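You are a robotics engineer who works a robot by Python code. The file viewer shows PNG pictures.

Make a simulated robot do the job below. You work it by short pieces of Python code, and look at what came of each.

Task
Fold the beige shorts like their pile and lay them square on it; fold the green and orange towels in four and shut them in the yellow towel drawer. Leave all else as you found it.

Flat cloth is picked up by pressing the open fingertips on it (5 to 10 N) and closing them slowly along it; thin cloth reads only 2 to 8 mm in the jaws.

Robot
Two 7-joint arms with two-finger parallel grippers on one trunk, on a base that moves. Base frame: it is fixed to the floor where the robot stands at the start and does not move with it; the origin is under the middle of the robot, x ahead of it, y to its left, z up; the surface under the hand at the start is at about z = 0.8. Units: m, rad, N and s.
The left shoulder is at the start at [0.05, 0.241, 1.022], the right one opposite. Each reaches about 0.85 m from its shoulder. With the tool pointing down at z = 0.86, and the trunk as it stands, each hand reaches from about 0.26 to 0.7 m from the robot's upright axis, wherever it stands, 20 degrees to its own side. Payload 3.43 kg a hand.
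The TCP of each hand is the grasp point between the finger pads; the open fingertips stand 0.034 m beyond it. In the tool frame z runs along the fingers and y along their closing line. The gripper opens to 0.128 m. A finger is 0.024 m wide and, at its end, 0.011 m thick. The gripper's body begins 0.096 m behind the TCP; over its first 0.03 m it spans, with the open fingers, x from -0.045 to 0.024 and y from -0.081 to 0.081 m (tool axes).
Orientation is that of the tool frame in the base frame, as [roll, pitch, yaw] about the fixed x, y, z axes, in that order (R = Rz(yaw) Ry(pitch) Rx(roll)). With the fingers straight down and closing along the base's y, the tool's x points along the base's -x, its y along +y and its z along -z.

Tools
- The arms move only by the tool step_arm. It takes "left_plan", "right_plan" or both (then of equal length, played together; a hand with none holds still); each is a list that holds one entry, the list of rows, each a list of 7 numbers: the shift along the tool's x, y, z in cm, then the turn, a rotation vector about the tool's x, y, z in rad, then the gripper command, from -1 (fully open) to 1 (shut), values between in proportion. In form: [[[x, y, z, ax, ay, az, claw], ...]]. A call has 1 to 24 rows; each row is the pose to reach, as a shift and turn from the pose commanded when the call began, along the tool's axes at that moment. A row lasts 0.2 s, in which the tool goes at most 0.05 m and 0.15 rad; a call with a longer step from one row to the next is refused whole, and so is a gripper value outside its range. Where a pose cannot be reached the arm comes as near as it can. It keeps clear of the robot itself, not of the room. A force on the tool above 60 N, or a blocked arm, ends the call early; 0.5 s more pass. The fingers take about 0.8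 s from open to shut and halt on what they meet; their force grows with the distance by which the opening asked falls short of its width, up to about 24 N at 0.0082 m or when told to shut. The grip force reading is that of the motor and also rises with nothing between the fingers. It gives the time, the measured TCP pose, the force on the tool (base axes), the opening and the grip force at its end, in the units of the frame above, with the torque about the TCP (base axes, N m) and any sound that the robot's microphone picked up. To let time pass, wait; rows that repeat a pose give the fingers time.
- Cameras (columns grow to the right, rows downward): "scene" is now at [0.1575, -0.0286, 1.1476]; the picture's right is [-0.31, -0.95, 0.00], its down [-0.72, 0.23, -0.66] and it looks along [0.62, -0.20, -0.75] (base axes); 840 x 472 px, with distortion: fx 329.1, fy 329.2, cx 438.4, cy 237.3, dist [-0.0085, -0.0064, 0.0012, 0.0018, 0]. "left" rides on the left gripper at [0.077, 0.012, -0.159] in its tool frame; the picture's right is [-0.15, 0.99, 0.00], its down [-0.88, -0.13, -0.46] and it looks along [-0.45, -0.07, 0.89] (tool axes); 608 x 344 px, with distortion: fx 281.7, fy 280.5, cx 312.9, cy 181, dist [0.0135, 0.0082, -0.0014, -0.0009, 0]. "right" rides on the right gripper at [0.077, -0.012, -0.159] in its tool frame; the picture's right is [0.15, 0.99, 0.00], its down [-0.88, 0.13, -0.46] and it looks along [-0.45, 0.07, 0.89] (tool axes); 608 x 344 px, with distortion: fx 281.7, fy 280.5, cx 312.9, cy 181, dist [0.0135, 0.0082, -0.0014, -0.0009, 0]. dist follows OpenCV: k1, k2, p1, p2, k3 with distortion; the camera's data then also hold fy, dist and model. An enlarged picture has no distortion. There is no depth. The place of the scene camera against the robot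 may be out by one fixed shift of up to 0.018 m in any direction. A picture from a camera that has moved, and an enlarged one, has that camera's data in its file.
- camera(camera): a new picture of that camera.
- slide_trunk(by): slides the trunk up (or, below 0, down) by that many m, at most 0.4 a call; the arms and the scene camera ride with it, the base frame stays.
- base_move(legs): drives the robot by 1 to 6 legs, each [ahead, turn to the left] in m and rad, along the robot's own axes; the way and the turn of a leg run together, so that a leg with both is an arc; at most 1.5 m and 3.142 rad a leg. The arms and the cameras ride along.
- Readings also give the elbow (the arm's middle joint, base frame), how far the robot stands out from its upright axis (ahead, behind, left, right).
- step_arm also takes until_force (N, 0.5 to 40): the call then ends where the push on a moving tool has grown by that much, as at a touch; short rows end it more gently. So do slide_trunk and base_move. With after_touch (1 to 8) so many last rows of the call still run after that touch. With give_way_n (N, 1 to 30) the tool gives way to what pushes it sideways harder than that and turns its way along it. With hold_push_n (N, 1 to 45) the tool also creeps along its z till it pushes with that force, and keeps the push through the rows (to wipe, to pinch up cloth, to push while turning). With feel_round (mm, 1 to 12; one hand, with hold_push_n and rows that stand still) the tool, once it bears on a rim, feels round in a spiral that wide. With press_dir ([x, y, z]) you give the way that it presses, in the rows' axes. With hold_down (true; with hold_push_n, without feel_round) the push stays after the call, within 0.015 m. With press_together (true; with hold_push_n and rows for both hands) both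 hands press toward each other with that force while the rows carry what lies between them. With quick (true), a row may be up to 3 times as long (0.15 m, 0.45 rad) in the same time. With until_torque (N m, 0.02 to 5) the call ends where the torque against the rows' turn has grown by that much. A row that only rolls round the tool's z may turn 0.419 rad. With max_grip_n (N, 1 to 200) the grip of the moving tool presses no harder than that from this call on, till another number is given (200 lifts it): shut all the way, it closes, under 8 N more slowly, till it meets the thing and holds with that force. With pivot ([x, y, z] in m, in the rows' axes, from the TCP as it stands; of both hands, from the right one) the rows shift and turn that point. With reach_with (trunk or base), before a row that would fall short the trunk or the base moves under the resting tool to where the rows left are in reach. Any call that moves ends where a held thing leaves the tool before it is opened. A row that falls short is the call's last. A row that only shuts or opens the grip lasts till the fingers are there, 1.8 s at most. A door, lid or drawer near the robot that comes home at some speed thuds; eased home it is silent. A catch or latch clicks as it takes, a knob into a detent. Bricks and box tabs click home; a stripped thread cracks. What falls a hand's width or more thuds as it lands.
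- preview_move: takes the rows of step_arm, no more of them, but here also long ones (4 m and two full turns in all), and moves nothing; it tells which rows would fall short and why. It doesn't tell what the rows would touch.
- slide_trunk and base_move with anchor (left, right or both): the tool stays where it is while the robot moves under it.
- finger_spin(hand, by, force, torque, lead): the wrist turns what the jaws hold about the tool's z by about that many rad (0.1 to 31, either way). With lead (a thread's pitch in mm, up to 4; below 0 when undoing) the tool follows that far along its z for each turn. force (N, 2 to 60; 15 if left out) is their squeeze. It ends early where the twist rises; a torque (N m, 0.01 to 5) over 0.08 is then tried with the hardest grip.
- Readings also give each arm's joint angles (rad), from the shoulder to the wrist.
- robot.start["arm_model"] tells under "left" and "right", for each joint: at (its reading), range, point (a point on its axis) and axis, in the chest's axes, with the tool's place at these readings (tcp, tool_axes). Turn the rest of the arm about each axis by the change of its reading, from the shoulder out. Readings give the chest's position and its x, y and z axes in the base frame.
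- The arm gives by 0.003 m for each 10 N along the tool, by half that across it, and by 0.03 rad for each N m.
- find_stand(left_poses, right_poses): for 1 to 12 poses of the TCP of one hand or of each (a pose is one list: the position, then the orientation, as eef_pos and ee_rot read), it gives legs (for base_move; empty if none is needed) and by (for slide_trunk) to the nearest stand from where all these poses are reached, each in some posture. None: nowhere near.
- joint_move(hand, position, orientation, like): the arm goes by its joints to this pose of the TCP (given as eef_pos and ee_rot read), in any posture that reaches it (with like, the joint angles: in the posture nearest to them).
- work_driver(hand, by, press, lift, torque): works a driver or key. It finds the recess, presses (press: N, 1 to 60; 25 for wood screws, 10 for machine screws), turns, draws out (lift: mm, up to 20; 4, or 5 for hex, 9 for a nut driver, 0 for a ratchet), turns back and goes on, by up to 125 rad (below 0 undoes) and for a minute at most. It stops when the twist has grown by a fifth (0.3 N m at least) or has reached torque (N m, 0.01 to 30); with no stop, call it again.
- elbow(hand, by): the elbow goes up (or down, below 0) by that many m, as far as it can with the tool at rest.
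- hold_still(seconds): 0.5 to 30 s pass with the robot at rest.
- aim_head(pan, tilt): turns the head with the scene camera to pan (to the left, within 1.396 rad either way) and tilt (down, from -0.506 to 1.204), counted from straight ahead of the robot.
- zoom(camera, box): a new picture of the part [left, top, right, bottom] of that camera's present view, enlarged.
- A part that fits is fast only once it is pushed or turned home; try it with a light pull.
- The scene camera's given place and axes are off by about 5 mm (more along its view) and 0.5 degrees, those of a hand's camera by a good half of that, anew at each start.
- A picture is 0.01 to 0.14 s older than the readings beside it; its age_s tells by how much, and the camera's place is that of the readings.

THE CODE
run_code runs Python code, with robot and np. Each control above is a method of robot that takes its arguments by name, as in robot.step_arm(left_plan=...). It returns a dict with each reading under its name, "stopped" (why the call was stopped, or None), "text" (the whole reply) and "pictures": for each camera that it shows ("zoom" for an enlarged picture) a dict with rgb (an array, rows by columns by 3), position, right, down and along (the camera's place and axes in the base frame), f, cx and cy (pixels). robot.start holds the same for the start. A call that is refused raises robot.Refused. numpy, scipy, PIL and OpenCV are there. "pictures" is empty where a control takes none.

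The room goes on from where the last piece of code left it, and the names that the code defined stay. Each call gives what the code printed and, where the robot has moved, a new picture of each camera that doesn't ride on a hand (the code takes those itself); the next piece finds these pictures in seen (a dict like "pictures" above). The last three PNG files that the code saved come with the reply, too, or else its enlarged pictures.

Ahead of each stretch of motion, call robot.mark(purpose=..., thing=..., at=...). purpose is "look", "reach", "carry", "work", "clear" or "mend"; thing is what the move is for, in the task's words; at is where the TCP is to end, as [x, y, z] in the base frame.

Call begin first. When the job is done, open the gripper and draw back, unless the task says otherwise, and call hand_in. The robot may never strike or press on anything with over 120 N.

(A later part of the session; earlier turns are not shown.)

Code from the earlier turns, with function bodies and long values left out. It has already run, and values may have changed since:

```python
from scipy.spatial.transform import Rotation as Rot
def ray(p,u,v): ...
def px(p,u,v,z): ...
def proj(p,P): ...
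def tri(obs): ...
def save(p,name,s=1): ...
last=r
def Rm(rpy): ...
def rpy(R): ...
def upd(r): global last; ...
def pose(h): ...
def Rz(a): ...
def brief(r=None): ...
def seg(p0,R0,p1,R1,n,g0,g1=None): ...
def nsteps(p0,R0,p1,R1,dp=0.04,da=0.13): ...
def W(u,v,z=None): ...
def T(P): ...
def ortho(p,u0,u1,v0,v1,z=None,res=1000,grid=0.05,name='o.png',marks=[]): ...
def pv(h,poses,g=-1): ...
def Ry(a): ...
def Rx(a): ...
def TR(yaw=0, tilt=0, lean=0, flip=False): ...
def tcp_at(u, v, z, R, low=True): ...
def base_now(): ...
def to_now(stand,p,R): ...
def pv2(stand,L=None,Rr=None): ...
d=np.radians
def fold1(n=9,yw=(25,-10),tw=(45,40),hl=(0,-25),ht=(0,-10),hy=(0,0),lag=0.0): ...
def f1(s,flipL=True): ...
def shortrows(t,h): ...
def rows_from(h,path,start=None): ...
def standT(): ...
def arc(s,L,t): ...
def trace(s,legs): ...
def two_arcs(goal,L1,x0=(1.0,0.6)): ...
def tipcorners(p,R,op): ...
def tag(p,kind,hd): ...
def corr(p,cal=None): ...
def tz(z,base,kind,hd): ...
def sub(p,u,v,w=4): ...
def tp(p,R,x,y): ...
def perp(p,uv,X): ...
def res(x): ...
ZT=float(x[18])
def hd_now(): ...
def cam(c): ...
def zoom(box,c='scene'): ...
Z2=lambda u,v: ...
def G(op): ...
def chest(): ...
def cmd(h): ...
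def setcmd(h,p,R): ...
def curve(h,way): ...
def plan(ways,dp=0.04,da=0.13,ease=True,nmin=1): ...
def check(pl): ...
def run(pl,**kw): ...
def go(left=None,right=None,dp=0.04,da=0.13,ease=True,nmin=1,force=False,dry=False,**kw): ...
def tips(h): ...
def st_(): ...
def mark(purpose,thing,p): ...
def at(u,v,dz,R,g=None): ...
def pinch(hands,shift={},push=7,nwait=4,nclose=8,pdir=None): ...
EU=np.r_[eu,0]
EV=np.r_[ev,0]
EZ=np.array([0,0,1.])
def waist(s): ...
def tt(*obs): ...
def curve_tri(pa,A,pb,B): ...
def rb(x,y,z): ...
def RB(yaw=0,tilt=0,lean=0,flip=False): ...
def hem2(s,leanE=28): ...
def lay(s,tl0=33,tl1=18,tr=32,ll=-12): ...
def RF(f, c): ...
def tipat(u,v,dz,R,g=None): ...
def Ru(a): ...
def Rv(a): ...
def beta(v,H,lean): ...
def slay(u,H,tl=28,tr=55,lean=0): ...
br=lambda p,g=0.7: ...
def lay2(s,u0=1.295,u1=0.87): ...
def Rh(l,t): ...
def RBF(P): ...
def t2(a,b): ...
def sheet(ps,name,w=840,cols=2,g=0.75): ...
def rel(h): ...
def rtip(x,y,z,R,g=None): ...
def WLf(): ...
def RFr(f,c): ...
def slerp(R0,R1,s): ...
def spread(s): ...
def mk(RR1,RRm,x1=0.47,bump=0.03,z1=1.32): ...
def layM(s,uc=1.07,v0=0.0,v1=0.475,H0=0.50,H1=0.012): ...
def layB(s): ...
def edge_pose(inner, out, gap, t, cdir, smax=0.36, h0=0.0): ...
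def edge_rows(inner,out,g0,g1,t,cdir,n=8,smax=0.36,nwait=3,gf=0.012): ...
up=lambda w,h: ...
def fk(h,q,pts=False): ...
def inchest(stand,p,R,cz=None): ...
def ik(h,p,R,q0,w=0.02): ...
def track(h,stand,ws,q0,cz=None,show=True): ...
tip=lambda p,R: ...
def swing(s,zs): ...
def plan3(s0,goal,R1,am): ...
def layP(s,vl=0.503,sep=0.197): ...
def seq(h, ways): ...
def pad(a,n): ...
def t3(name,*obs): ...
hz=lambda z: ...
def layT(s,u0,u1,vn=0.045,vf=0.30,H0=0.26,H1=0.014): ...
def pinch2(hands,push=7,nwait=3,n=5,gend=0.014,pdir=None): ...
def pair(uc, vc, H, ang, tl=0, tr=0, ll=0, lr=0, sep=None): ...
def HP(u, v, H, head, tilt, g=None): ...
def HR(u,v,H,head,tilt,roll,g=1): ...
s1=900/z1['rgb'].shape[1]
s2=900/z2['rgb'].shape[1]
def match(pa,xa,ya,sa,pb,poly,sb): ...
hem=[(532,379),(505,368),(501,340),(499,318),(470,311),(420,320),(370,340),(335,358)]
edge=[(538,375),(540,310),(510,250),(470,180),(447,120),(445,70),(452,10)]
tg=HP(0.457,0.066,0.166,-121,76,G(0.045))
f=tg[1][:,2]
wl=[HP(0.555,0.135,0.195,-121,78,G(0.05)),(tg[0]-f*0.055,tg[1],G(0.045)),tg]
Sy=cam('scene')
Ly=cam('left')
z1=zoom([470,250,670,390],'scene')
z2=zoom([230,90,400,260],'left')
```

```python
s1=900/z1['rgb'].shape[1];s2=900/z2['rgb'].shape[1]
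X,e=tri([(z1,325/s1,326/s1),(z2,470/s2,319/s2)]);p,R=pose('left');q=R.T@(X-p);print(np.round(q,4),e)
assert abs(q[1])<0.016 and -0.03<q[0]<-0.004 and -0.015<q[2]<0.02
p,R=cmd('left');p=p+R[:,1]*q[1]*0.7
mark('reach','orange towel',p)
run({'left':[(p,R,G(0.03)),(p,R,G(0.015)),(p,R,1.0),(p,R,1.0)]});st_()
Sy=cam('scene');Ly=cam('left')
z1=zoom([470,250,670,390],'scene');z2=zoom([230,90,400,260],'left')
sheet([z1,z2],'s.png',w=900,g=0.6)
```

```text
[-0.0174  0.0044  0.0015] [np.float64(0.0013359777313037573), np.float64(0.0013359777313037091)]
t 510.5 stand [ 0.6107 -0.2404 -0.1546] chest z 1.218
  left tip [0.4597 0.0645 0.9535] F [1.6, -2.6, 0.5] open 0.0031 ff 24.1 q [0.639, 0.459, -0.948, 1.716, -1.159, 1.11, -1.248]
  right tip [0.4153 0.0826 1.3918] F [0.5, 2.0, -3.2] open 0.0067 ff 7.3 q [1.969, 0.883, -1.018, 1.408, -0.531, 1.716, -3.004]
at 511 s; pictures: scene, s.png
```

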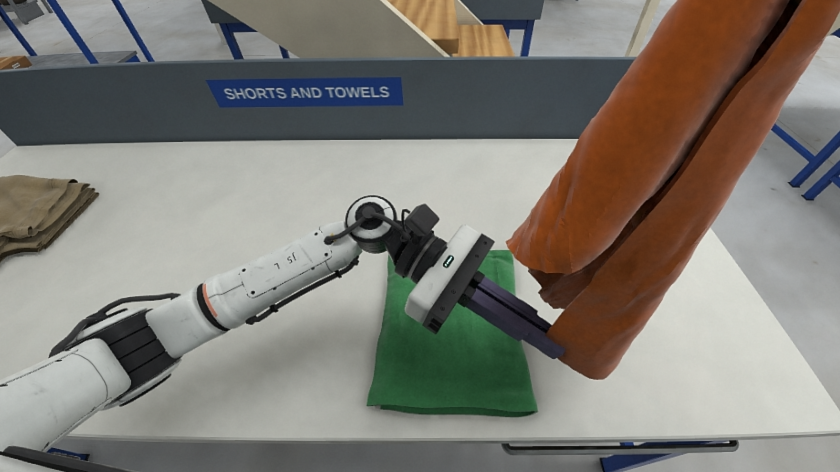

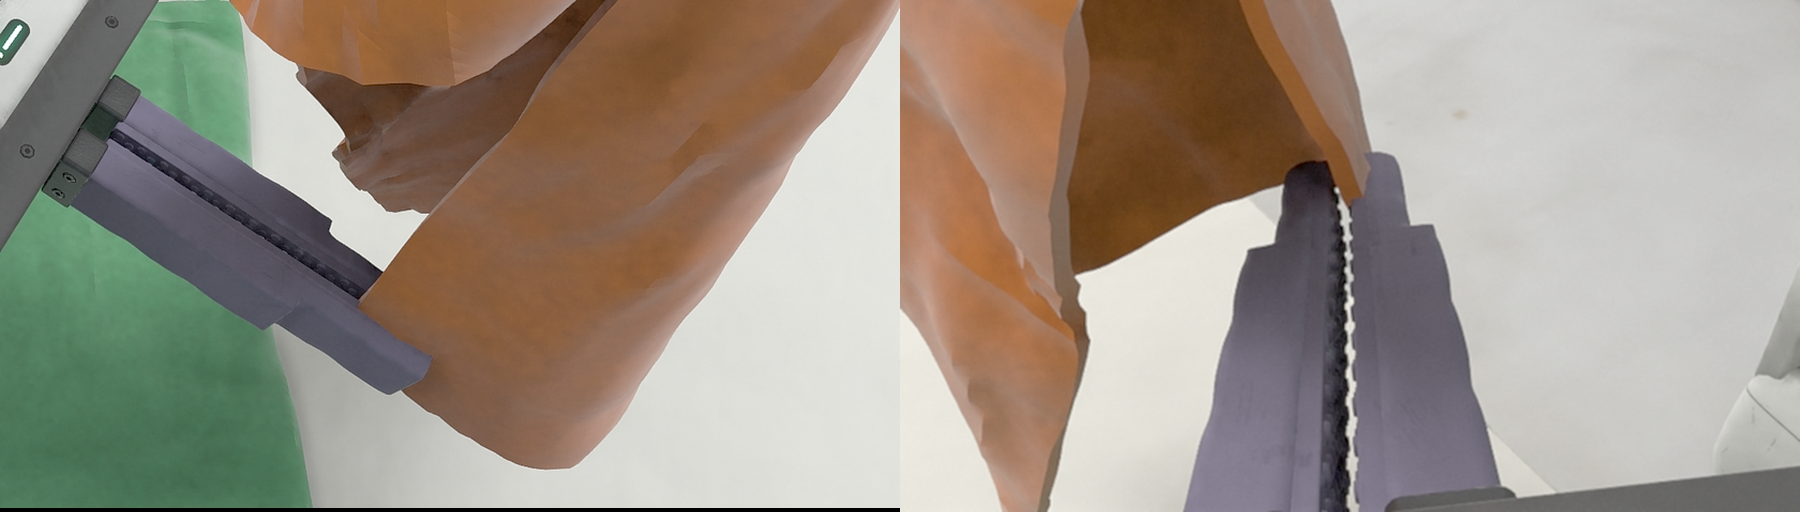

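```python
pL,RL=cmd('left');pR,RR=cmd('right');tL=T(tip(pL,RL))-[0,0,ZT];tR=T(tip(pR,RR))-[0,0,ZT];print(tL,tR,np.linalg.norm(tL-tR))
eL,eR=pair(0.245,0.30,0.37,0,0,d(-15),d(25),d(42),sep=0.43)
fL=T(tip(*eL[:2]))-[0,0,ZT];fR=T(tip(*eR[:2]))-[0,0,ZT]
wl=[];wr=[]
d0=(tR-tL)/np.linalg.norm(tR-tL);d1=(fR-fL)/np.linalg.norm(fR-fL)
for s in(0.2,0.4,0.6,0.8,1.0):
    Cc=(tL+tR)/2*(1-s)+(fL+fR)/2*s+np.array([0,0,0.03*np.sin(np.pi*s)])
    om=np.arccos(d0@d1);dd=(np.sin((1-s)*om)*d0+np.sin(s*om)*d1)/np.sin(om)
    sp=0.43-0.025*np.sin(np.pi*s)
    a=Cc-dd*sp/2;b=Cc+dd*sp/2
    wl.append(tipat(*a,slerp(RL,eL[1],s),1));wr.append(tipat(*b,slerp(RR,eR[1],s),1));print(np.round(a,3),np.round(b,3))
track('left',standT(),wl,last['left_joint angles']);track('right',standT(),wr,last['right_joint angles'])
go(left=wl,right=wr,dp=0.03,da=0.12,dry=True)
```

```text
[0.4586 0.0633 0.166 ] [0.42   0.09   0.6002] 0.43672775295284694
[0.478 0.11  0.206] [0.322 0.133 0.59 ]
[0.49  0.156 0.249] [0.234 0.176 0.564]
[0.491 0.204 0.29 ] [0.154 0.218 0.517]
[0.482 0.252 0.33 ] [0.085 0.259 0.451]
[0.46 0.3  0.37] [0.03 0.3  0.37]
  l [ 0.86  0.56 -0.95  1.9  -1.38  1.11 -0.82] 0.0 elbow [ 0.26  0.39 -0.17] wrist [ 0.42  0.15 -0.08]
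  l [ 1.15  0.53 -0.99  1.93 -1.56  1.28 -0.45] 0.0 elbow [ 0.31  0.38 -0.1 ] wrist [0.41 0.13 0.02]
  l [ 1.43  0.39 -1.06  1.8  -1.66  1.5  -0.25] 0.0 elbow [ 0.34  0.34 -0.03] wrist [0.41 0.08 0.1 ]
  l [ 1.67  0.17 -1.17  1.53 -1.75  1.69 -0.19] 0.0 elbow [0.36 0.28 0.04] wrist [0.42 0.01 0.16]
  l [ 1.87 -0.14 -1.31  1.06 -1.86  1.81 -0.28] 0.0 elbow [0.34 0.18 0.09] wrist [ 0.44 -0.08  0.2 ]
  r [ 1.97  1.04 -1.08  1.29 -0.61  1.74 -2.85] 0.0 elbow [ 0.21 -0.5   0.08] wrist [ 0.4  -0.46  0.3 ]
  r [ 1.97  1.14 -1.15  1.18 -0.74  1.72 -2.69] 0.0 elbow [ 0.18 -0.51  0.06] wrist [ 0.4  -0.53  0.28]
  r [ 1.95  1.2  -1.23  1.11 -0.9   1.62 -2.5 ] 0.0 elbow [ 0.17 -0.52  0.05] wrist [ 0.4  -0.57  0.24]
  r [ 1.89  1.22 -1.32  1.08 -1.05  1.47 -2.27] 0.0 elbow [ 0.17 -0.53  0.04] wrist [ 0.42 -0.59  0.2 ]
  r [ 1.82  1.17 -1.43  1.01 -1.2   1.31 -1.97] 0.0 elbow [ 0.18 -0.52  0.04] wrist [ 0.46 -0.59  0.14]
20 rows: every row is in reach
at 511 s; pictures: scene
```

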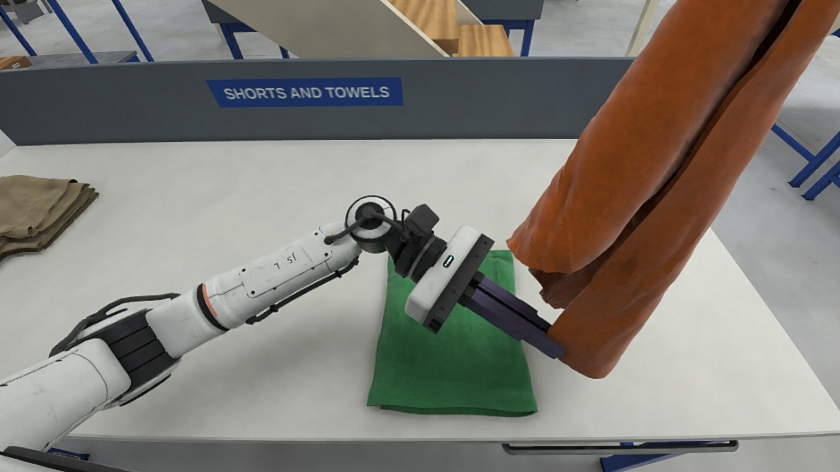

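```python
mark('carry','orange towel',wr[-1][0])
go(left=wl,right=wr,dp=0.03,da=0.12);st_()
mark('look','orange towel',pose('right')[0])
upd(robot.aim_head(pan=-0.42,tilt=0.80))
S=cam('scene');L=cam('left');R_=cam('right');sheet([S,L,R_],'s.png')
```

```text
t 515.4 stand [ 0.6107 -0.2404 -0.1546] chest z 1.2187
  left tip [0.4598 0.3005 1.169 ] F [-1.8, -2.1, -0.3] open 0.0031 ff 24.0 q [1.894, -0.145, -1.346, 1.042, -1.812, 1.782, -0.278]
  right tip [0.0194 0.3021 1.166 ] F [-0.9, 2.4, 0.2] open 0.0067 ff 6.7 q [1.801, 1.18, -1.403, 1.023, -1.213, 1.318, -1.96]
at 517 s; pictures: scene, s.png
```

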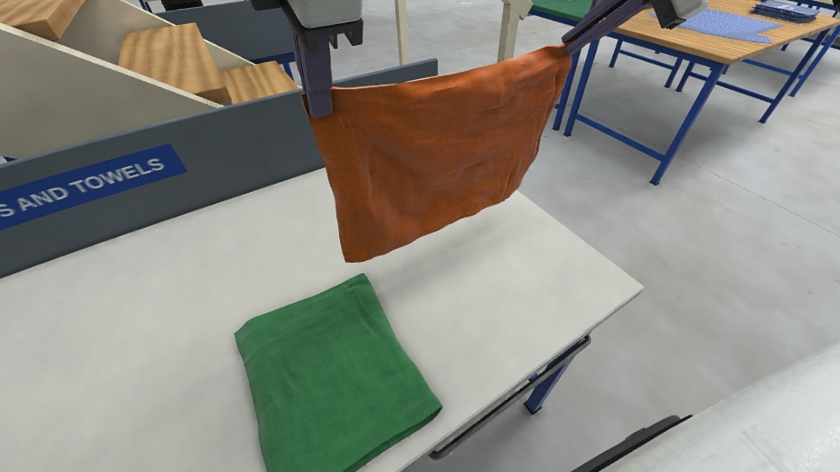

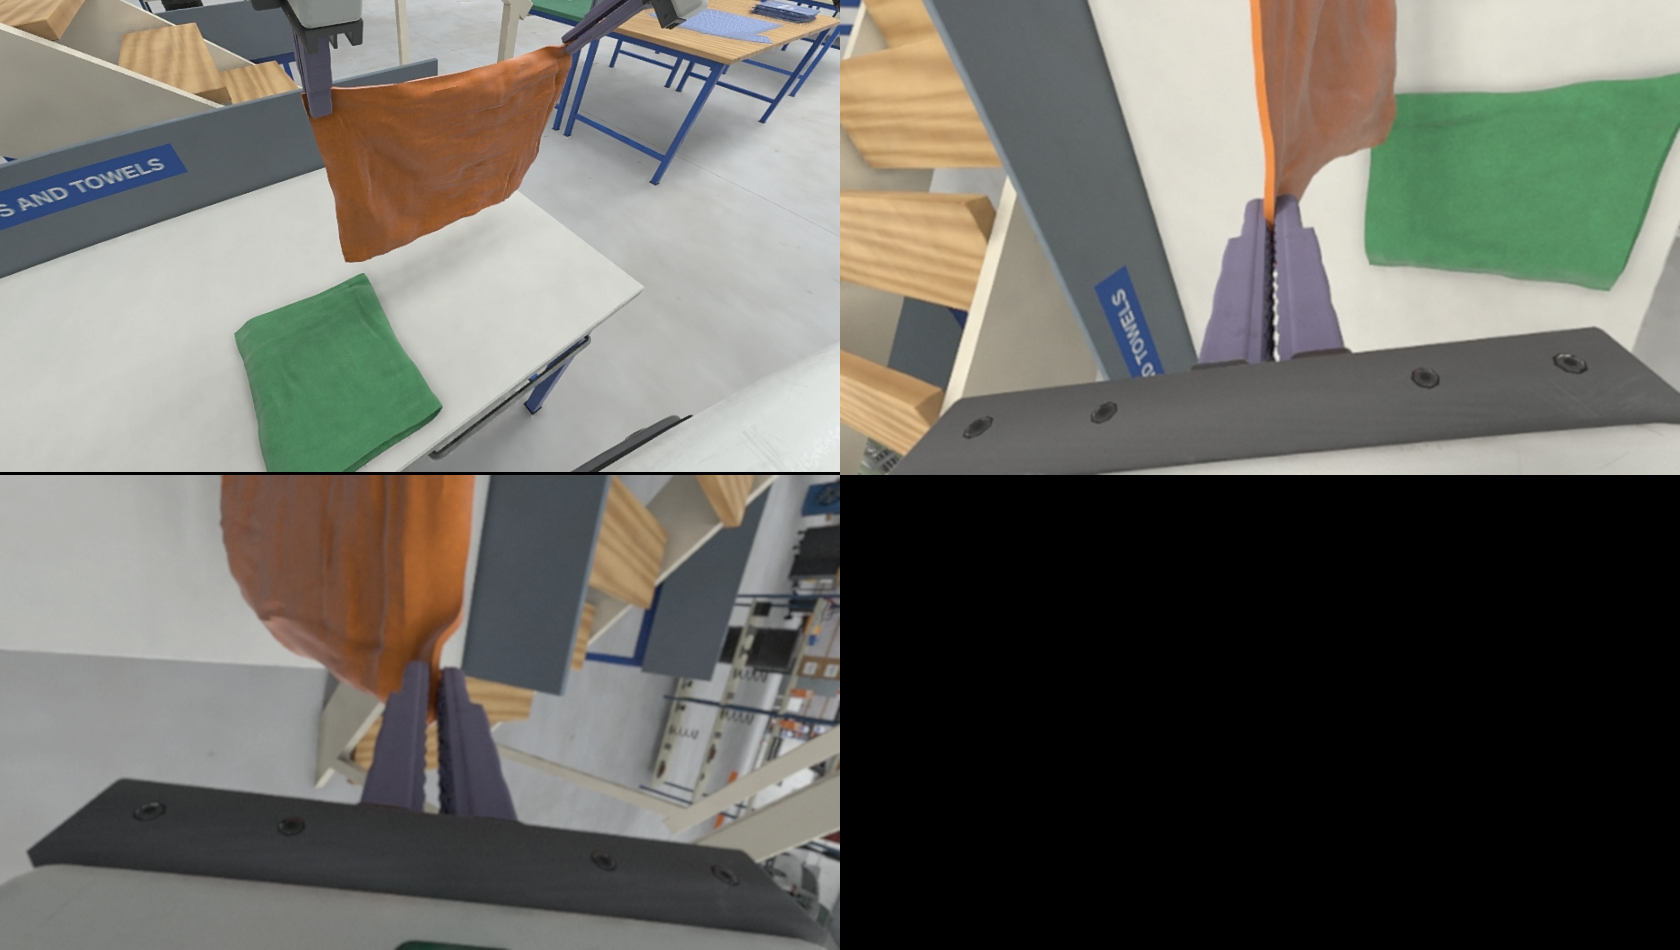

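```python
S=cam('scene');L=cam('left');R_=cam('right')
z1=zoom([290,30,600,275],'scene');z2=zoom([130,0,380,200],'right');z3=zoom([460,20,620,220],'scene');z4=zoom([270,0,450,170],'left')
sheet([z1,z2,z3,z4],'s.png',w=900,g=0.65)
s1=900/z1['rgb'].shape[1];s2=900/z2['rgb'].shape[1];s3=900/z3['rgb'].shape[1];s4=900/z4['rgb'].shape[1]
```

```text
at 519 s; pictures: s.png
```

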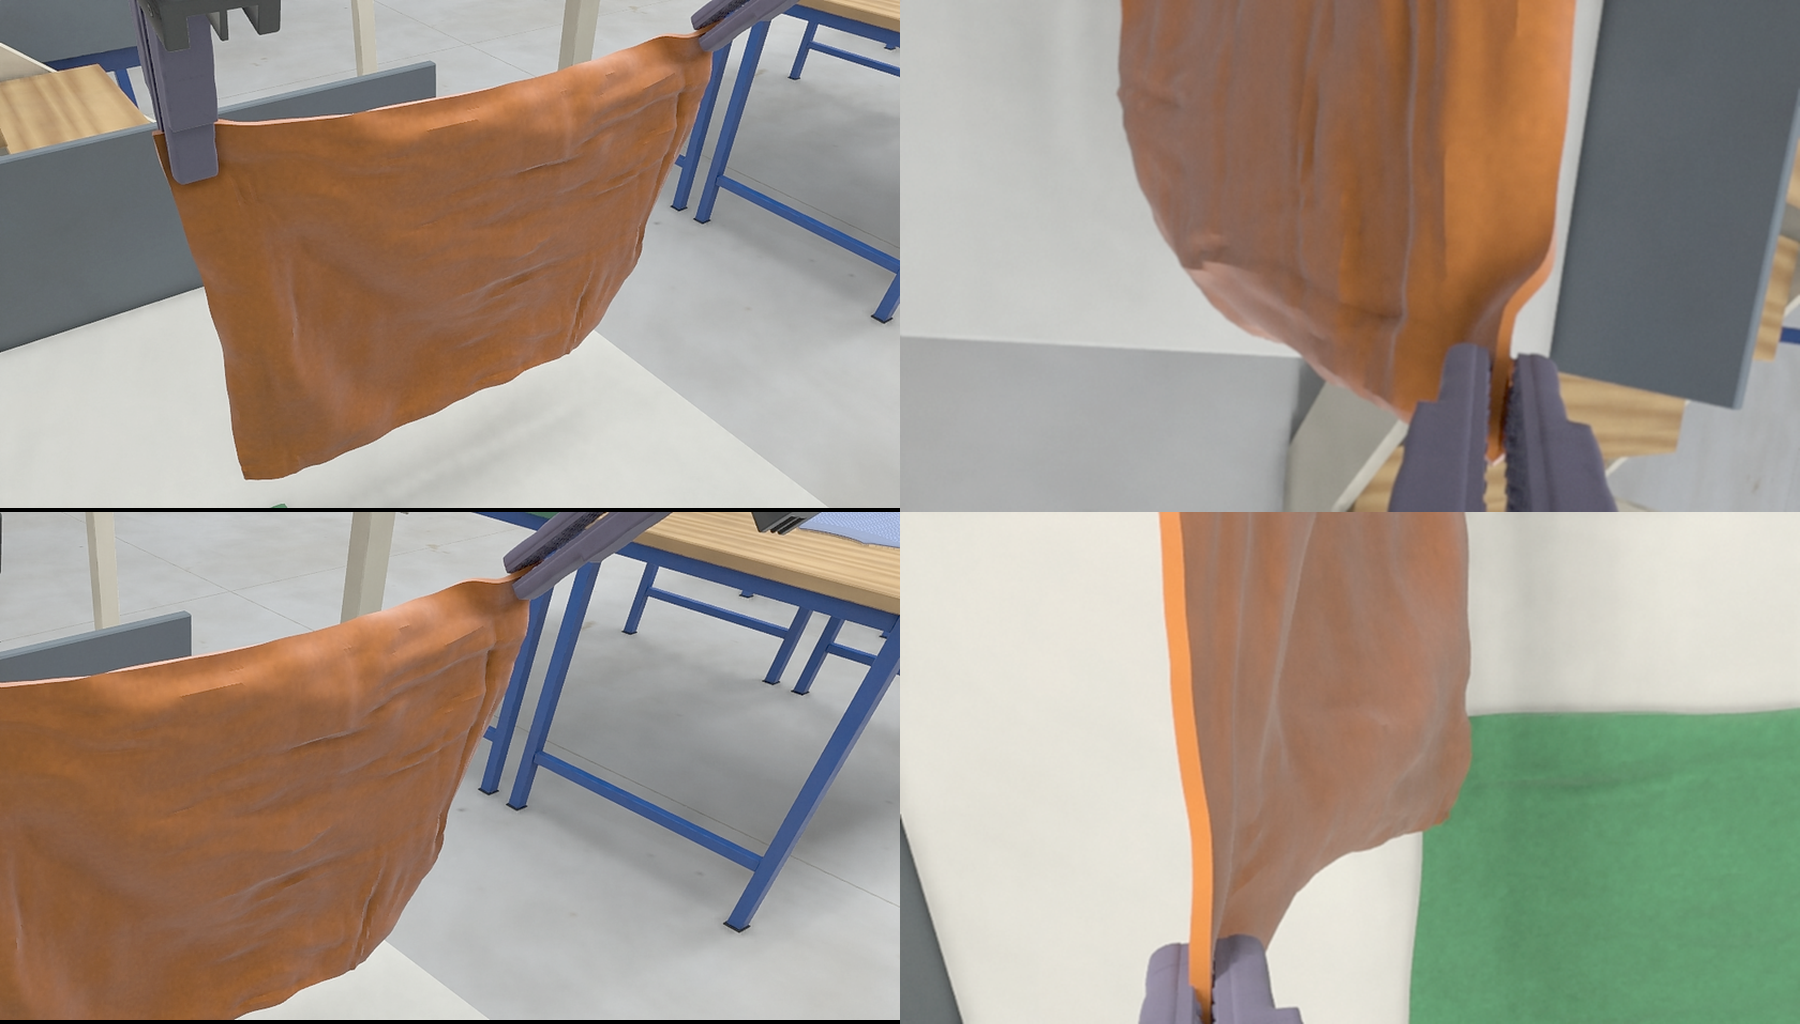

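```python
t3('low',(z1,246,478,s1),(z4,545,312,s4));t3('kink1',(z1,570,352,s1),(z2,220,95,s2));t3('kink2',(z1,638,265,s1),(z2,285,268,s2))
def onplane(p,x,y,s,v):
    o,dd=ray(p,x/s,y/s);t=(v-T(o)[1])/(dd@EV);return np.round(T(o+dd*t)-[0,0,ZT],3)
for x,y in[(154,132),(246,478),(400,424),(570,352),(600,322),(638,265),(680,150),(712,70),(430,104)]: print((x,y),onplane(z1,x,y,s1,0.305))
print(T(tip(*pose('left')))-[0,0,ZT],T(tip(*pose('right')))-[0,0,ZT])
ortho(S,-0.05,0.8,-0.1,0.6,res=1200,name='o.png');
```

```text
low [0.4907 0.2967 0.105 ] [0.0014 0.0014]
kink1 [0.1312 0.2957 0.0785] [0.0008 0.0008]
kink2 [0.0494 0.3005 0.1547] [0. 0.]
(154, 132) [0.48  0.305 0.388]
(246, 478) [0.491 0.305 0.097]
(400, 424) [0.338 0.305 0.077]
(570, 352) [0.122 0.305 0.069]
(600, 322) [0.084 0.305 0.093]
(638, 265) [0.044 0.305 0.15 ]
(680, 150) [0.023 0.305 0.267]
(712, 70) [0.008 0.305 0.333]
(430, 104) [0.299 0.305 0.365]
[0.4596 0.3005 0.3689] [0.0307 0.2998 0.3692]
at 519 s; pictures: o.png
```

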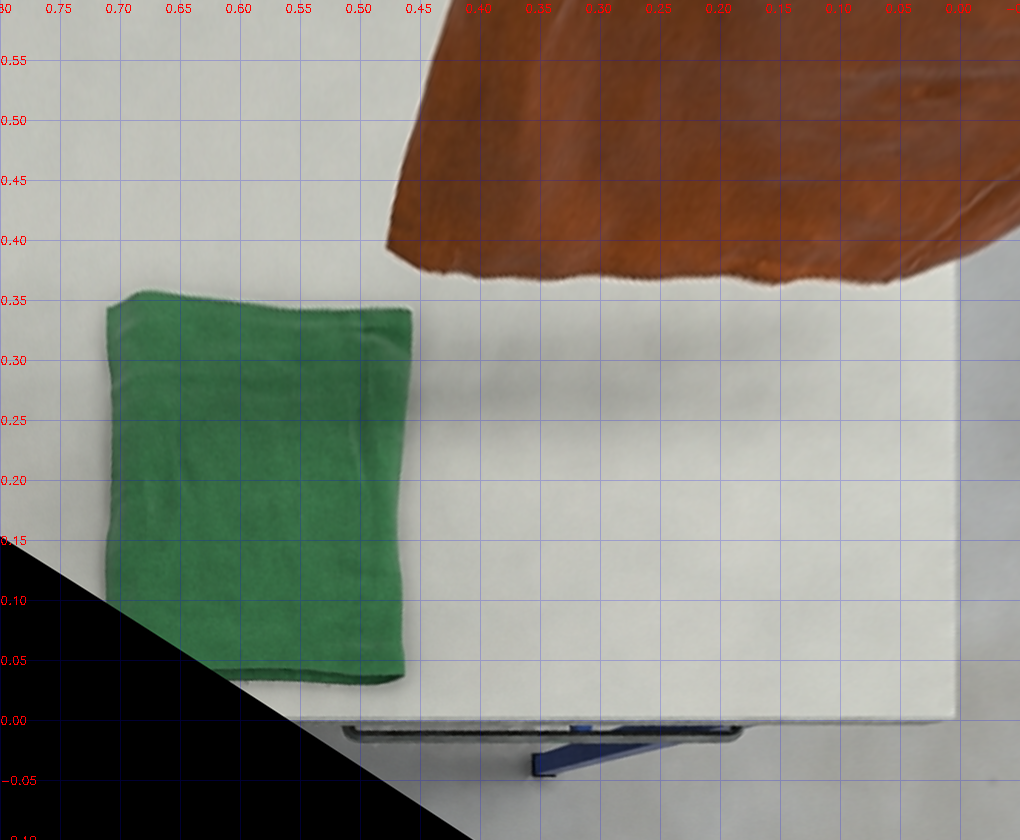

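```python
wl=[];wr=[]
for v,H,hl,tl,ll,lr in[(0.345,0.325,0,-3,28,45),(0.325,0.27,0,-6,28,45),(0.20,0.135,0,-12,24,45),(0.10,0.045,0.006,-17,20,45),(0.055,0.014,0.010,-20,18,45)]:
    a,b=pair(0.238,v,H,0,d(tl),d(-15),d(ll),d(lr),sep=0.43)
    wl.append((a[0]+EZ*hl,a[1],1));wr.append(b)
track('left',standT(),wl,last['left_joint angles']);track('right',standT(),wr,last['right_joint angles'])
go(left=wl,right=wr,dp=0.025,dry=True)
```

```text
l [ 1.8  -0.1  -1.41  1.06 -1.9   1.62 -0.31] 0.0 elbow [0.35 0.19 0.07] wrist [ 0.48 -0.07  0.14]
  l [ 1.69 -0.   -1.44  1.29 -1.96  1.55 -0.17] 0.0 elbow [0.36 0.22 0.04] wrist [ 0.45 -0.06  0.09]
  l [ 1.43  0.1  -1.58  1.78 -2.18  1.49  0.24] 0.0 elbow [ 0.36  0.25 -0.04] wrist [ 0.34 -0.05 -0.04]
  l [ 1.23  0.09 -1.73  1.97 -2.42  1.44  0.48] 0.0 elbow [ 0.34  0.25 -0.11] wrist [ 0.26 -0.04 -0.13]
  l [ 1.14  0.08 -1.81  2.02 -2.54  1.42  0.57] 0.0 elbow [ 0.33  0.25 -0.13] wrist [ 0.22 -0.03 -0.16]
  r [ 1.67  1.08 -1.39  0.87 -1.15  1.18 -2.1 ] 0.0 elbow [ 0.21 -0.51  0.02] wrist [ 0.49 -0.59  0.09]
  r [ 1.54  1.19 -1.41  1.03 -1.09  1.05 -2.12] 0.0 elbow [ 0.18 -0.52 -0.  ] wrist [ 0.47 -0.59  0.03]
  r [ 1.3   1.56 -1.63  1.43 -0.74  0.68 -2.46] 0.0 elbow [ 0.07 -0.55 -0.01] wrist [ 0.35 -0.61 -0.1 ]
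  r [ 1.56  1.71 -2.22  1.49 -0.32  0.57 -3.  ] 0.002 elbow [ 0.02 -0.55 -0.01] wrist [ 0.25 -0.63 -0.19]
  r [ 1.95  1.86 -2.57  1.49 -0.5   0.62 -3.  ] 0.007 elbow [-0.02 -0.54 -0.05] wrist [ 0.21 -0.63 -0.22]
20 rows: every row is in reach
at 519 s; pictures: scene
```

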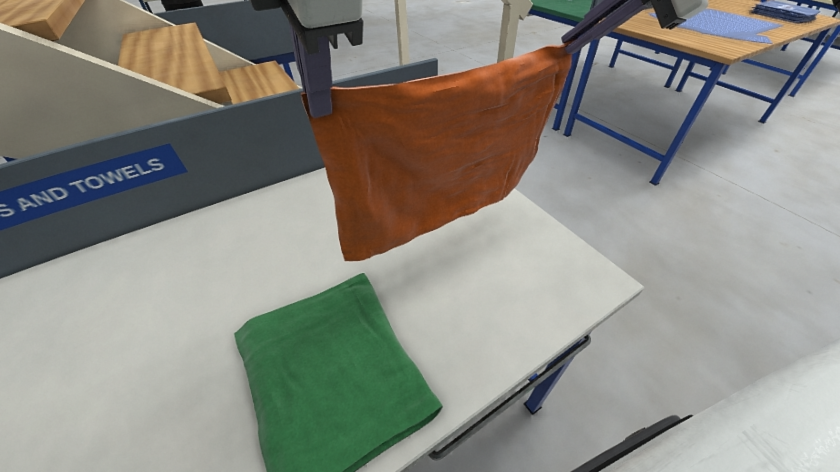

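```python
wl=[];wr=[]
for v,H,hl,tl,tr,ll,lr in[(0.345,0.325,0,-3,-15,28,44),(0.325,0.27,0,-6,-14,28,42),(0.20,0.135,0,-12,-12,24,36),(0.10,0.045,0.006,-17,-10,20,31),(0.055,0.014,0.010,-20,-8,18,28)]:
    a,b=pair(0.238,v,H,0,d(tl),d(tr),d(ll),d(lr),sep=0.43)
    wl.append((a[0]+EZ*hl,a[1],1));wr.append(b)
track('right',standT(),wr,last['right_joint angles'])
go(left=wl,right=wr,dp=0.025,dry=True)
mark('carry','orange towel',wr[-1][0])
go(left=wl[:4],right=wr[:4],dp=0.025);st_()
S=cam('scene');L=cam('left');R_=cam('right');sheet([S,L,R_],'s.png')
ortho(S,-0.05,0.8,-0.1,0.6,res=1200,name='o.png');
```

```text
r [ 1.68  1.06 -1.39  0.85 -1.16  1.2  -2.1 ] 0.0 elbow [ 0.22 -0.5   0.02] wrist [ 0.5  -0.59  0.09]
  r [ 1.58  1.16 -1.42  1.   -1.15  1.1  -2.07] 0.0 elbow [ 0.19 -0.52  0.  ] wrist [ 0.48 -0.58  0.04]
  r [ 1.38  1.51 -1.59  1.43 -1.08  0.83 -2.1 ] 0.0 elbow [ 0.09 -0.55 -0.01] wrist [ 0.38 -0.59 -0.07]
  r [ 1.25  1.67 -1.77  1.59 -1.02  0.63 -2.23] 0.0 elbow [ 0.04 -0.55 -0.  ] wrist [ 0.3  -0.6  -0.15]
  r [ 1.2   1.72 -1.83  1.65 -1.07  0.55 -2.22] 0.0 elbow [ 0.02 -0.55  0.01] wrist [ 0.26 -0.59 -0.17]
20 rows: every row is in reach
t 523.6 stand [ 0.6107 -0.2404 -0.1546] chest z 1.2159
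  left tip [0.4639 0.101  0.848 ] F [-1.0, -3.3, -0.9] open 0.0029 ff 23.7 q [1.255, 0.072, -1.742, 1.96, -2.391, 1.433, 0.497]
  right tip [0.0132 0.101  0.8414] F [0.7, 2.9, 1.3] open 0.0067 ff 6.8 q [1.124, 1.679, -1.655, 1.593, -0.986, 0.613, -2.251]
at 524 s; pictures: scene, s.png, o.png
```

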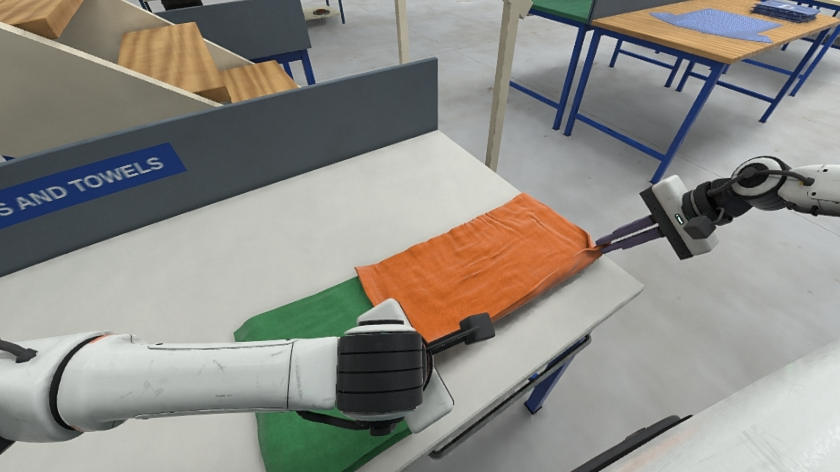

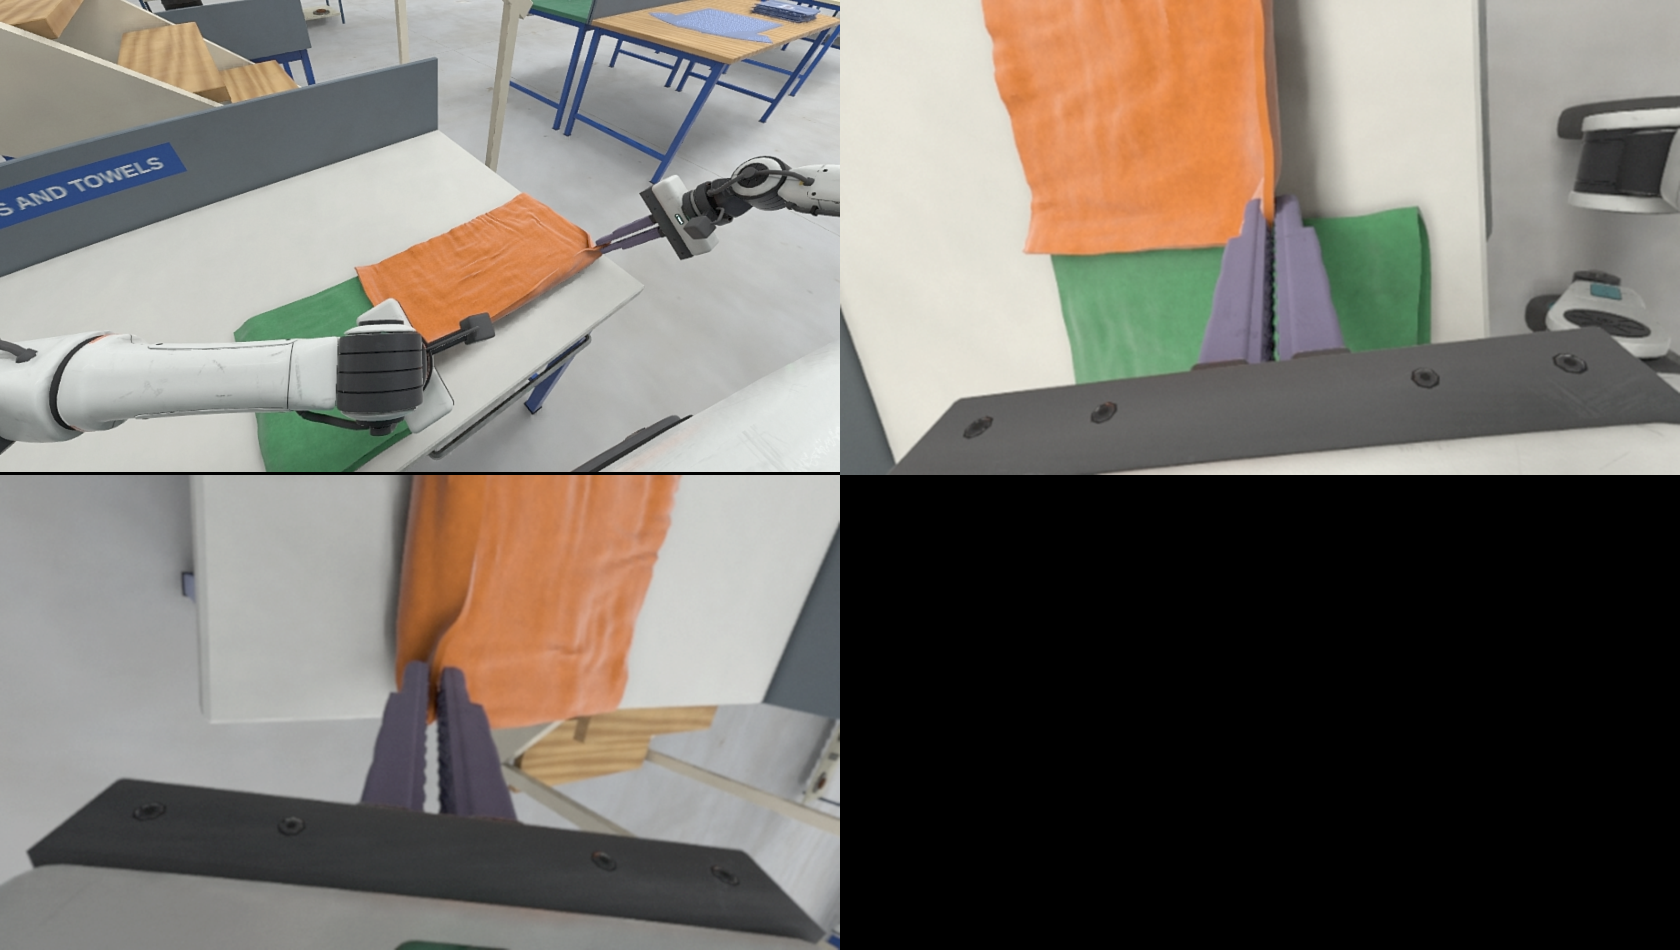

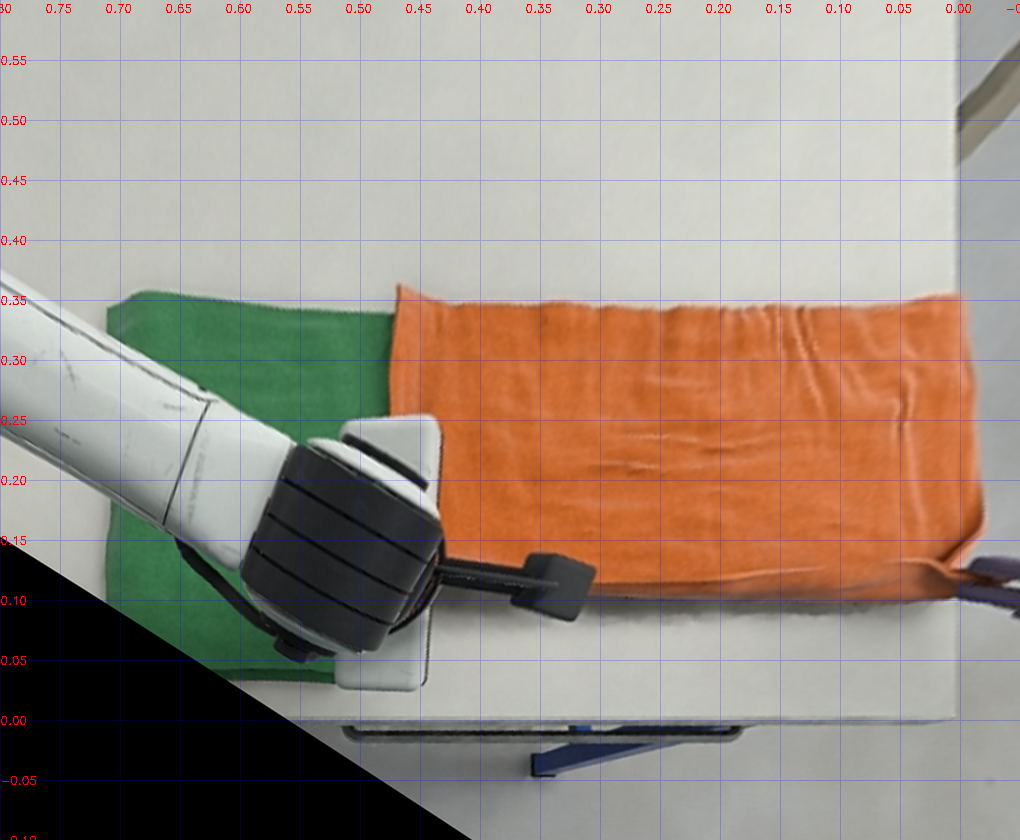

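```python
a,b=pair(0.238,0.05,0.013,0,d(-20),d(-8),d(18),d(28),sep=0.432)
a=(a[0]+EZ*0.011,a[1],1)
mark('carry','orange towel',b[0])
go(left=[a],right=[b],dp=0.018,nmin=4);st_()
S=cam('scene');L=cam('left');R_=cam('right');sheet([S,L,R_],'s.png')
ortho(S,-0.05,0.8,-0.1,0.6,res=1200,name='o.png');
```

```text
t 524.9 stand [ 0.6107 -0.2404 -0.1546] chest z 1.216
  left tip [0.4649 0.0504 0.8198] F [-0.5, -3.9, -0.2] open 0.0029 ff 23.9 q [1.159, 0.059, -1.824, 2.033, -2.529, 1.429, 0.613]
  right tip [0.0143 0.0512 0.812 ] F [0.9, 2.2, 3.1] open 0.0068 ff 6.8 q [1.061, 1.744, -1.719, 1.656, -0.983, 0.527, -2.288]
at 525 s; pictures: scene, s.png, o.png
```

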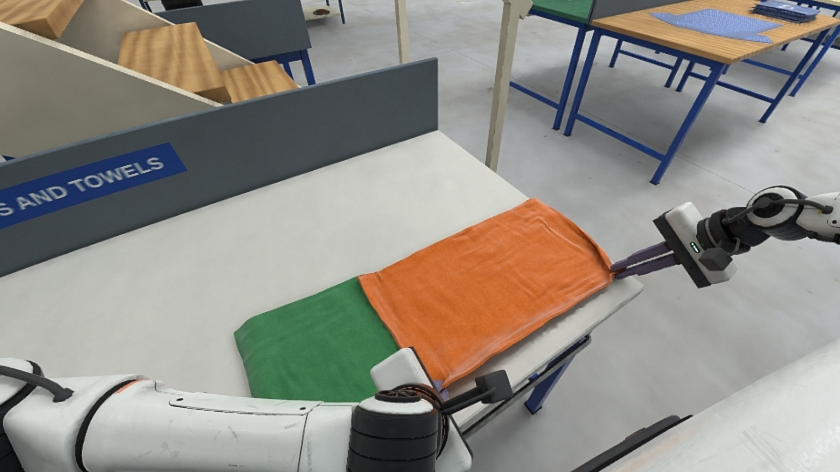

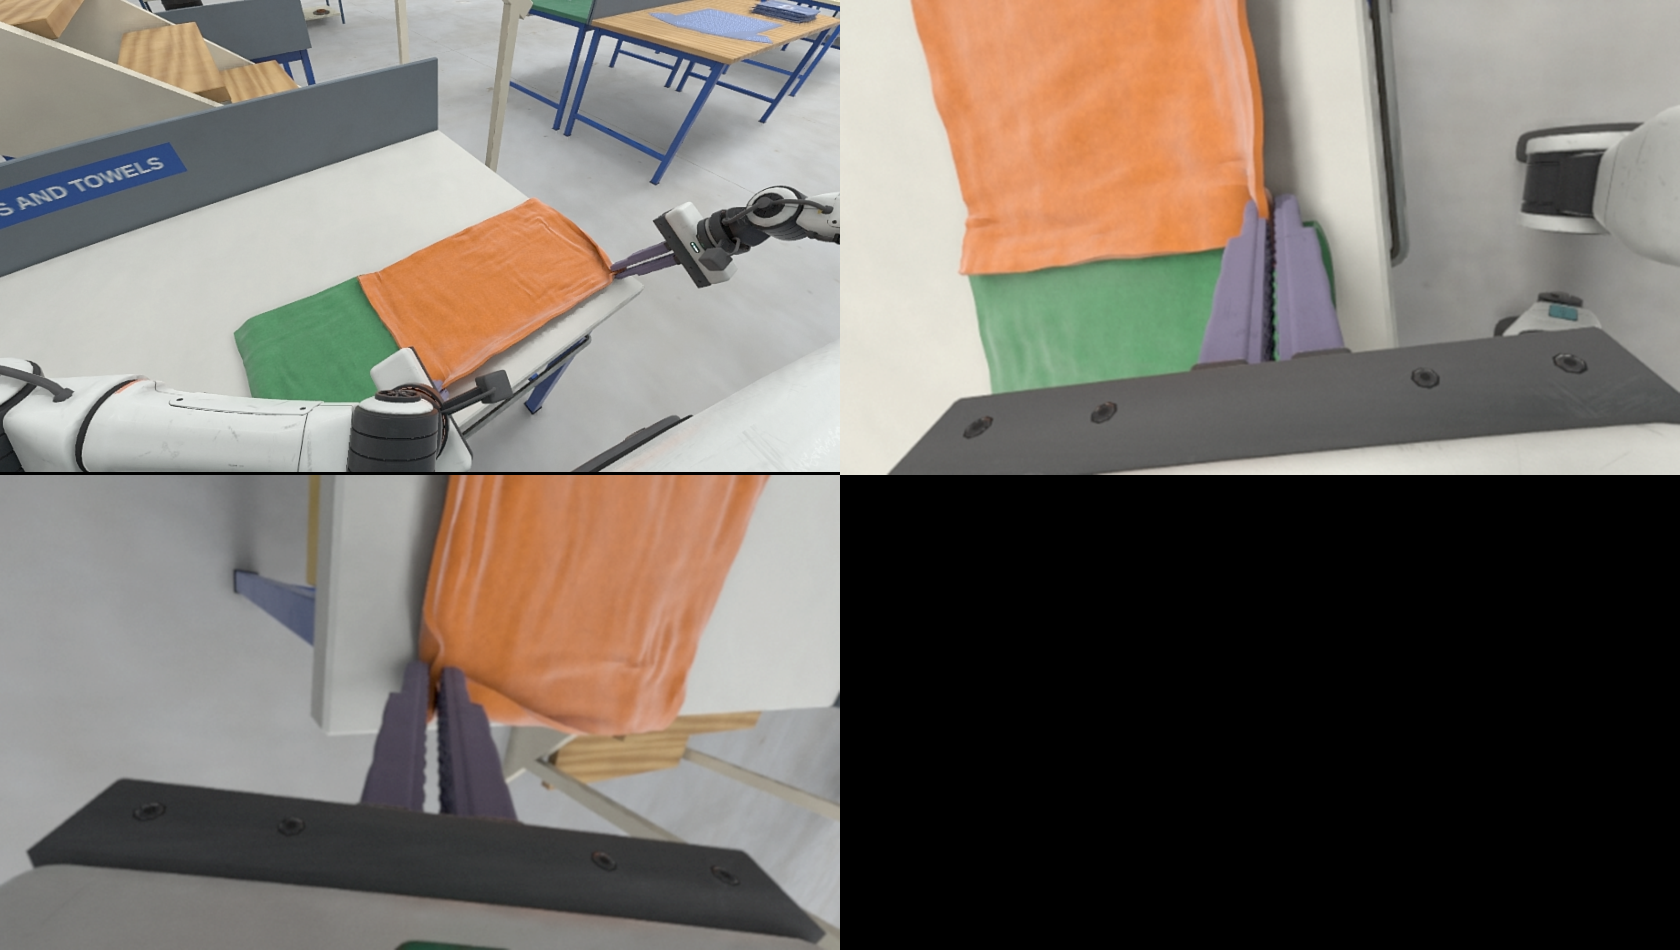

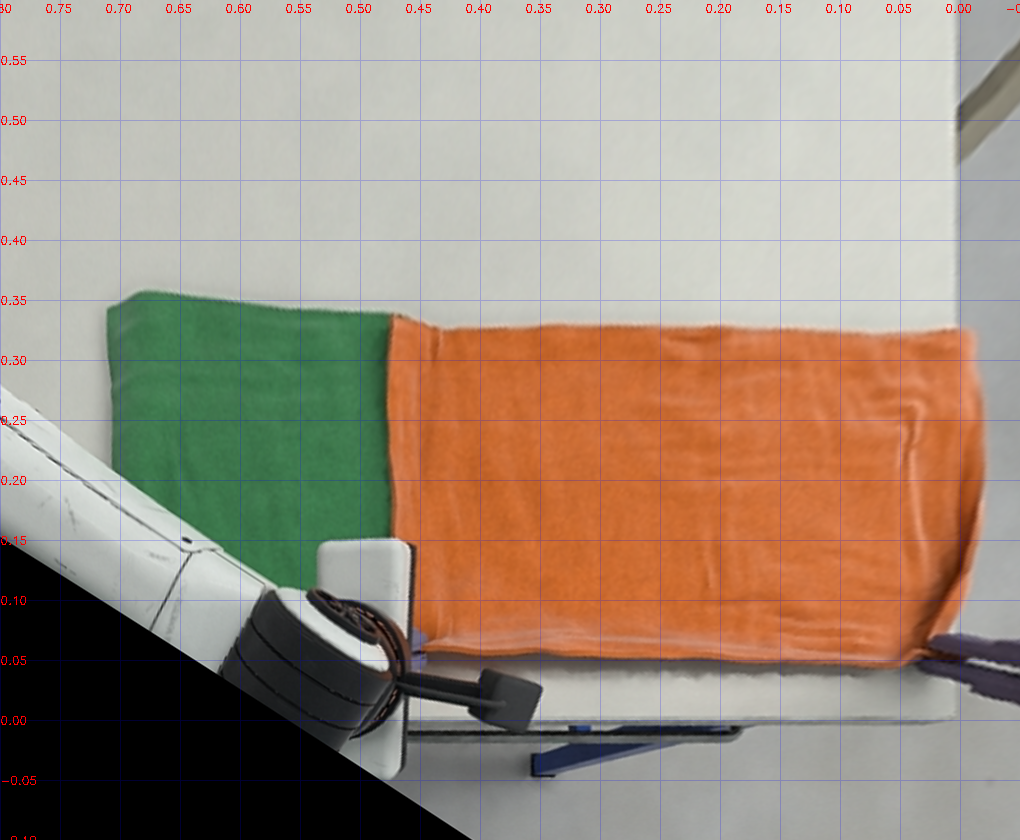

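```python
def chain(pl,h,ways):
    p0,R0,g0=pl[h][-1]
    for (p,R,g),n in ways:
        g=g0 if g is None else g
        for i in range(1,n+1): pl[h].append((p0+(p-p0)*i/n,slerp(R0,R,i/n),g0+(g-g0)*i/n))
        p0,R0,g0=p,R,g
def steps(pl): return {h:(round(max(np.linalg.norm(P[i+1][0]-P[i][0]) for i in range(len(P)-1)),3),round(max(Rot.from_matrix(P[i+1][1].T@P[i][1]).magnitude() for i in range(len(P)-1)),3)) for h,P in pl.items()}
pl={};g24=G(0.024)
pL,RL=cmd('left');pR,RR=cmd('right')
dL=-EV*0.026-EZ*0.003;dR=-EV*0.026-EU*0.008-EZ*0.002
pl['left']=[(pL,RL,g24)]*3;pl['right']=[(pR,RR,g24)]*3
mL,mR=pair(0.225,0.175,0.08,d(-90),d(15),0,0,0,sep=0.25)
hl=tipat(0.43,0.14,0.11,slerp(RL,mL[1],0.45),G(0.036));hr=tipat(0.12,0.05,0.11,slerp(RR,mR[1],0.55),G(0.036))
chain(pl,'left',[((pL+dL,RL,g24),3),((pL+dL*1.15+EZ*0.04,RL,g24),2),(hl,7)])
chain(pl,'right',[((pR+dR,RR,g24),3),((pR+dR*1.15+EZ*0.045,RR,g24),2),(hr,7)])
print(steps(pl));t=check(pl);print(t)
s47=np.array([0.6107,-0.2404,d(-47)])
q=track('left',standT(),[hl],last['left_joint angles']);track('left',s47,[hl,mL],q)
q=track('right',standT(),[hr],last['right_joint angles']);track('right',s47,[hr,mR],q)
```

```text
{'left': (np.float64(0.02), 0.102), 'right': (np.float64(0.022), 0.131)}
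every row is in reach
  l [ 1.42  0.01 -1.59  1.72 -2.    1.44 -0.44] 0.0 elbow [ 0.36  0.23 -0.05] wrist [ 0.34 -0.07 -0.05]
  l [ 1.38  0.79 -1.57  2.32 -2.07  1.57  0.03] 0.0 elbow [ 0.28  0.45 -0.04] wrist [ 0.31  0.15 -0.05]
  l [ 1.44  0.1  -1.58  0.77 -1.92  1.45 -1.62] 0.002 elbow [ 0.36  0.25 -0.04] wrist [ 0.6   0.08 -0.08]
  r [ 1.23  1.73 -1.43  2.17 -1.76  1.16 -0.38] 0.001 elbow [ 0.02 -0.55  0.01] wrist [ 0.3  -0.44 -0.05]
  r [ 1.41  0.59 -1.49  1.56 -1.78  1.32 -0.56] 0.0 elbow [ 0.32 -0.4  -0.04] wrist [ 0.5  -0.16 -0.05]
  r [ 1.39  0.32 -1.53  1.49 -1.74  1.54  0.35] 0.0 elbow [ 0.35 -0.32 -0.05] wrist [ 0.48 -0.05 -0.07]
at 525 s; pictures: scene
```

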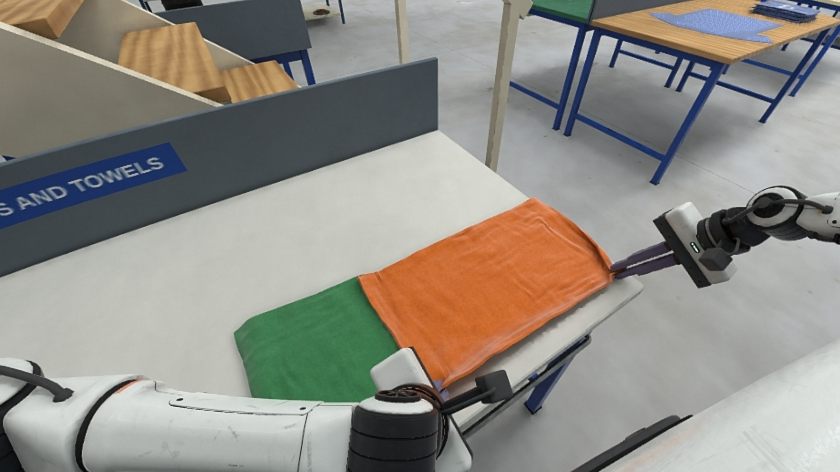

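```python
mark('clear','orange towel',hr[0])
run(pl);st_()
S=cam('scene');L=cam('left');R_=cam('right');sheet([S,L,R_],'s.png')
ortho(S,-0.05,0.8,-0.1,0.6,res=1200,name='o.png');So1,Lo1,Ro1=S,L,R_
```

```text
t 529.8 stand [ 0.6107 -0.2404 -0.1546] chest z 1.2167
  left tip [0.4304 0.14   0.9087] F [0.1, -1.7, 0.2] open 0.0358 ff 0.0 q [1.475, 0.007, -1.642, 1.714, -1.953, 1.379, -0.417]
  right tip [0.1135 0.0409 0.9065] F [-0.2, -0.2, 1.1] open 0.0347 ff 0.0 q [0.843, 1.768, -1.098, 2.178, -1.724, 1.072, -0.367]
at 530 s; pictures: scene, s.png, o.png
```

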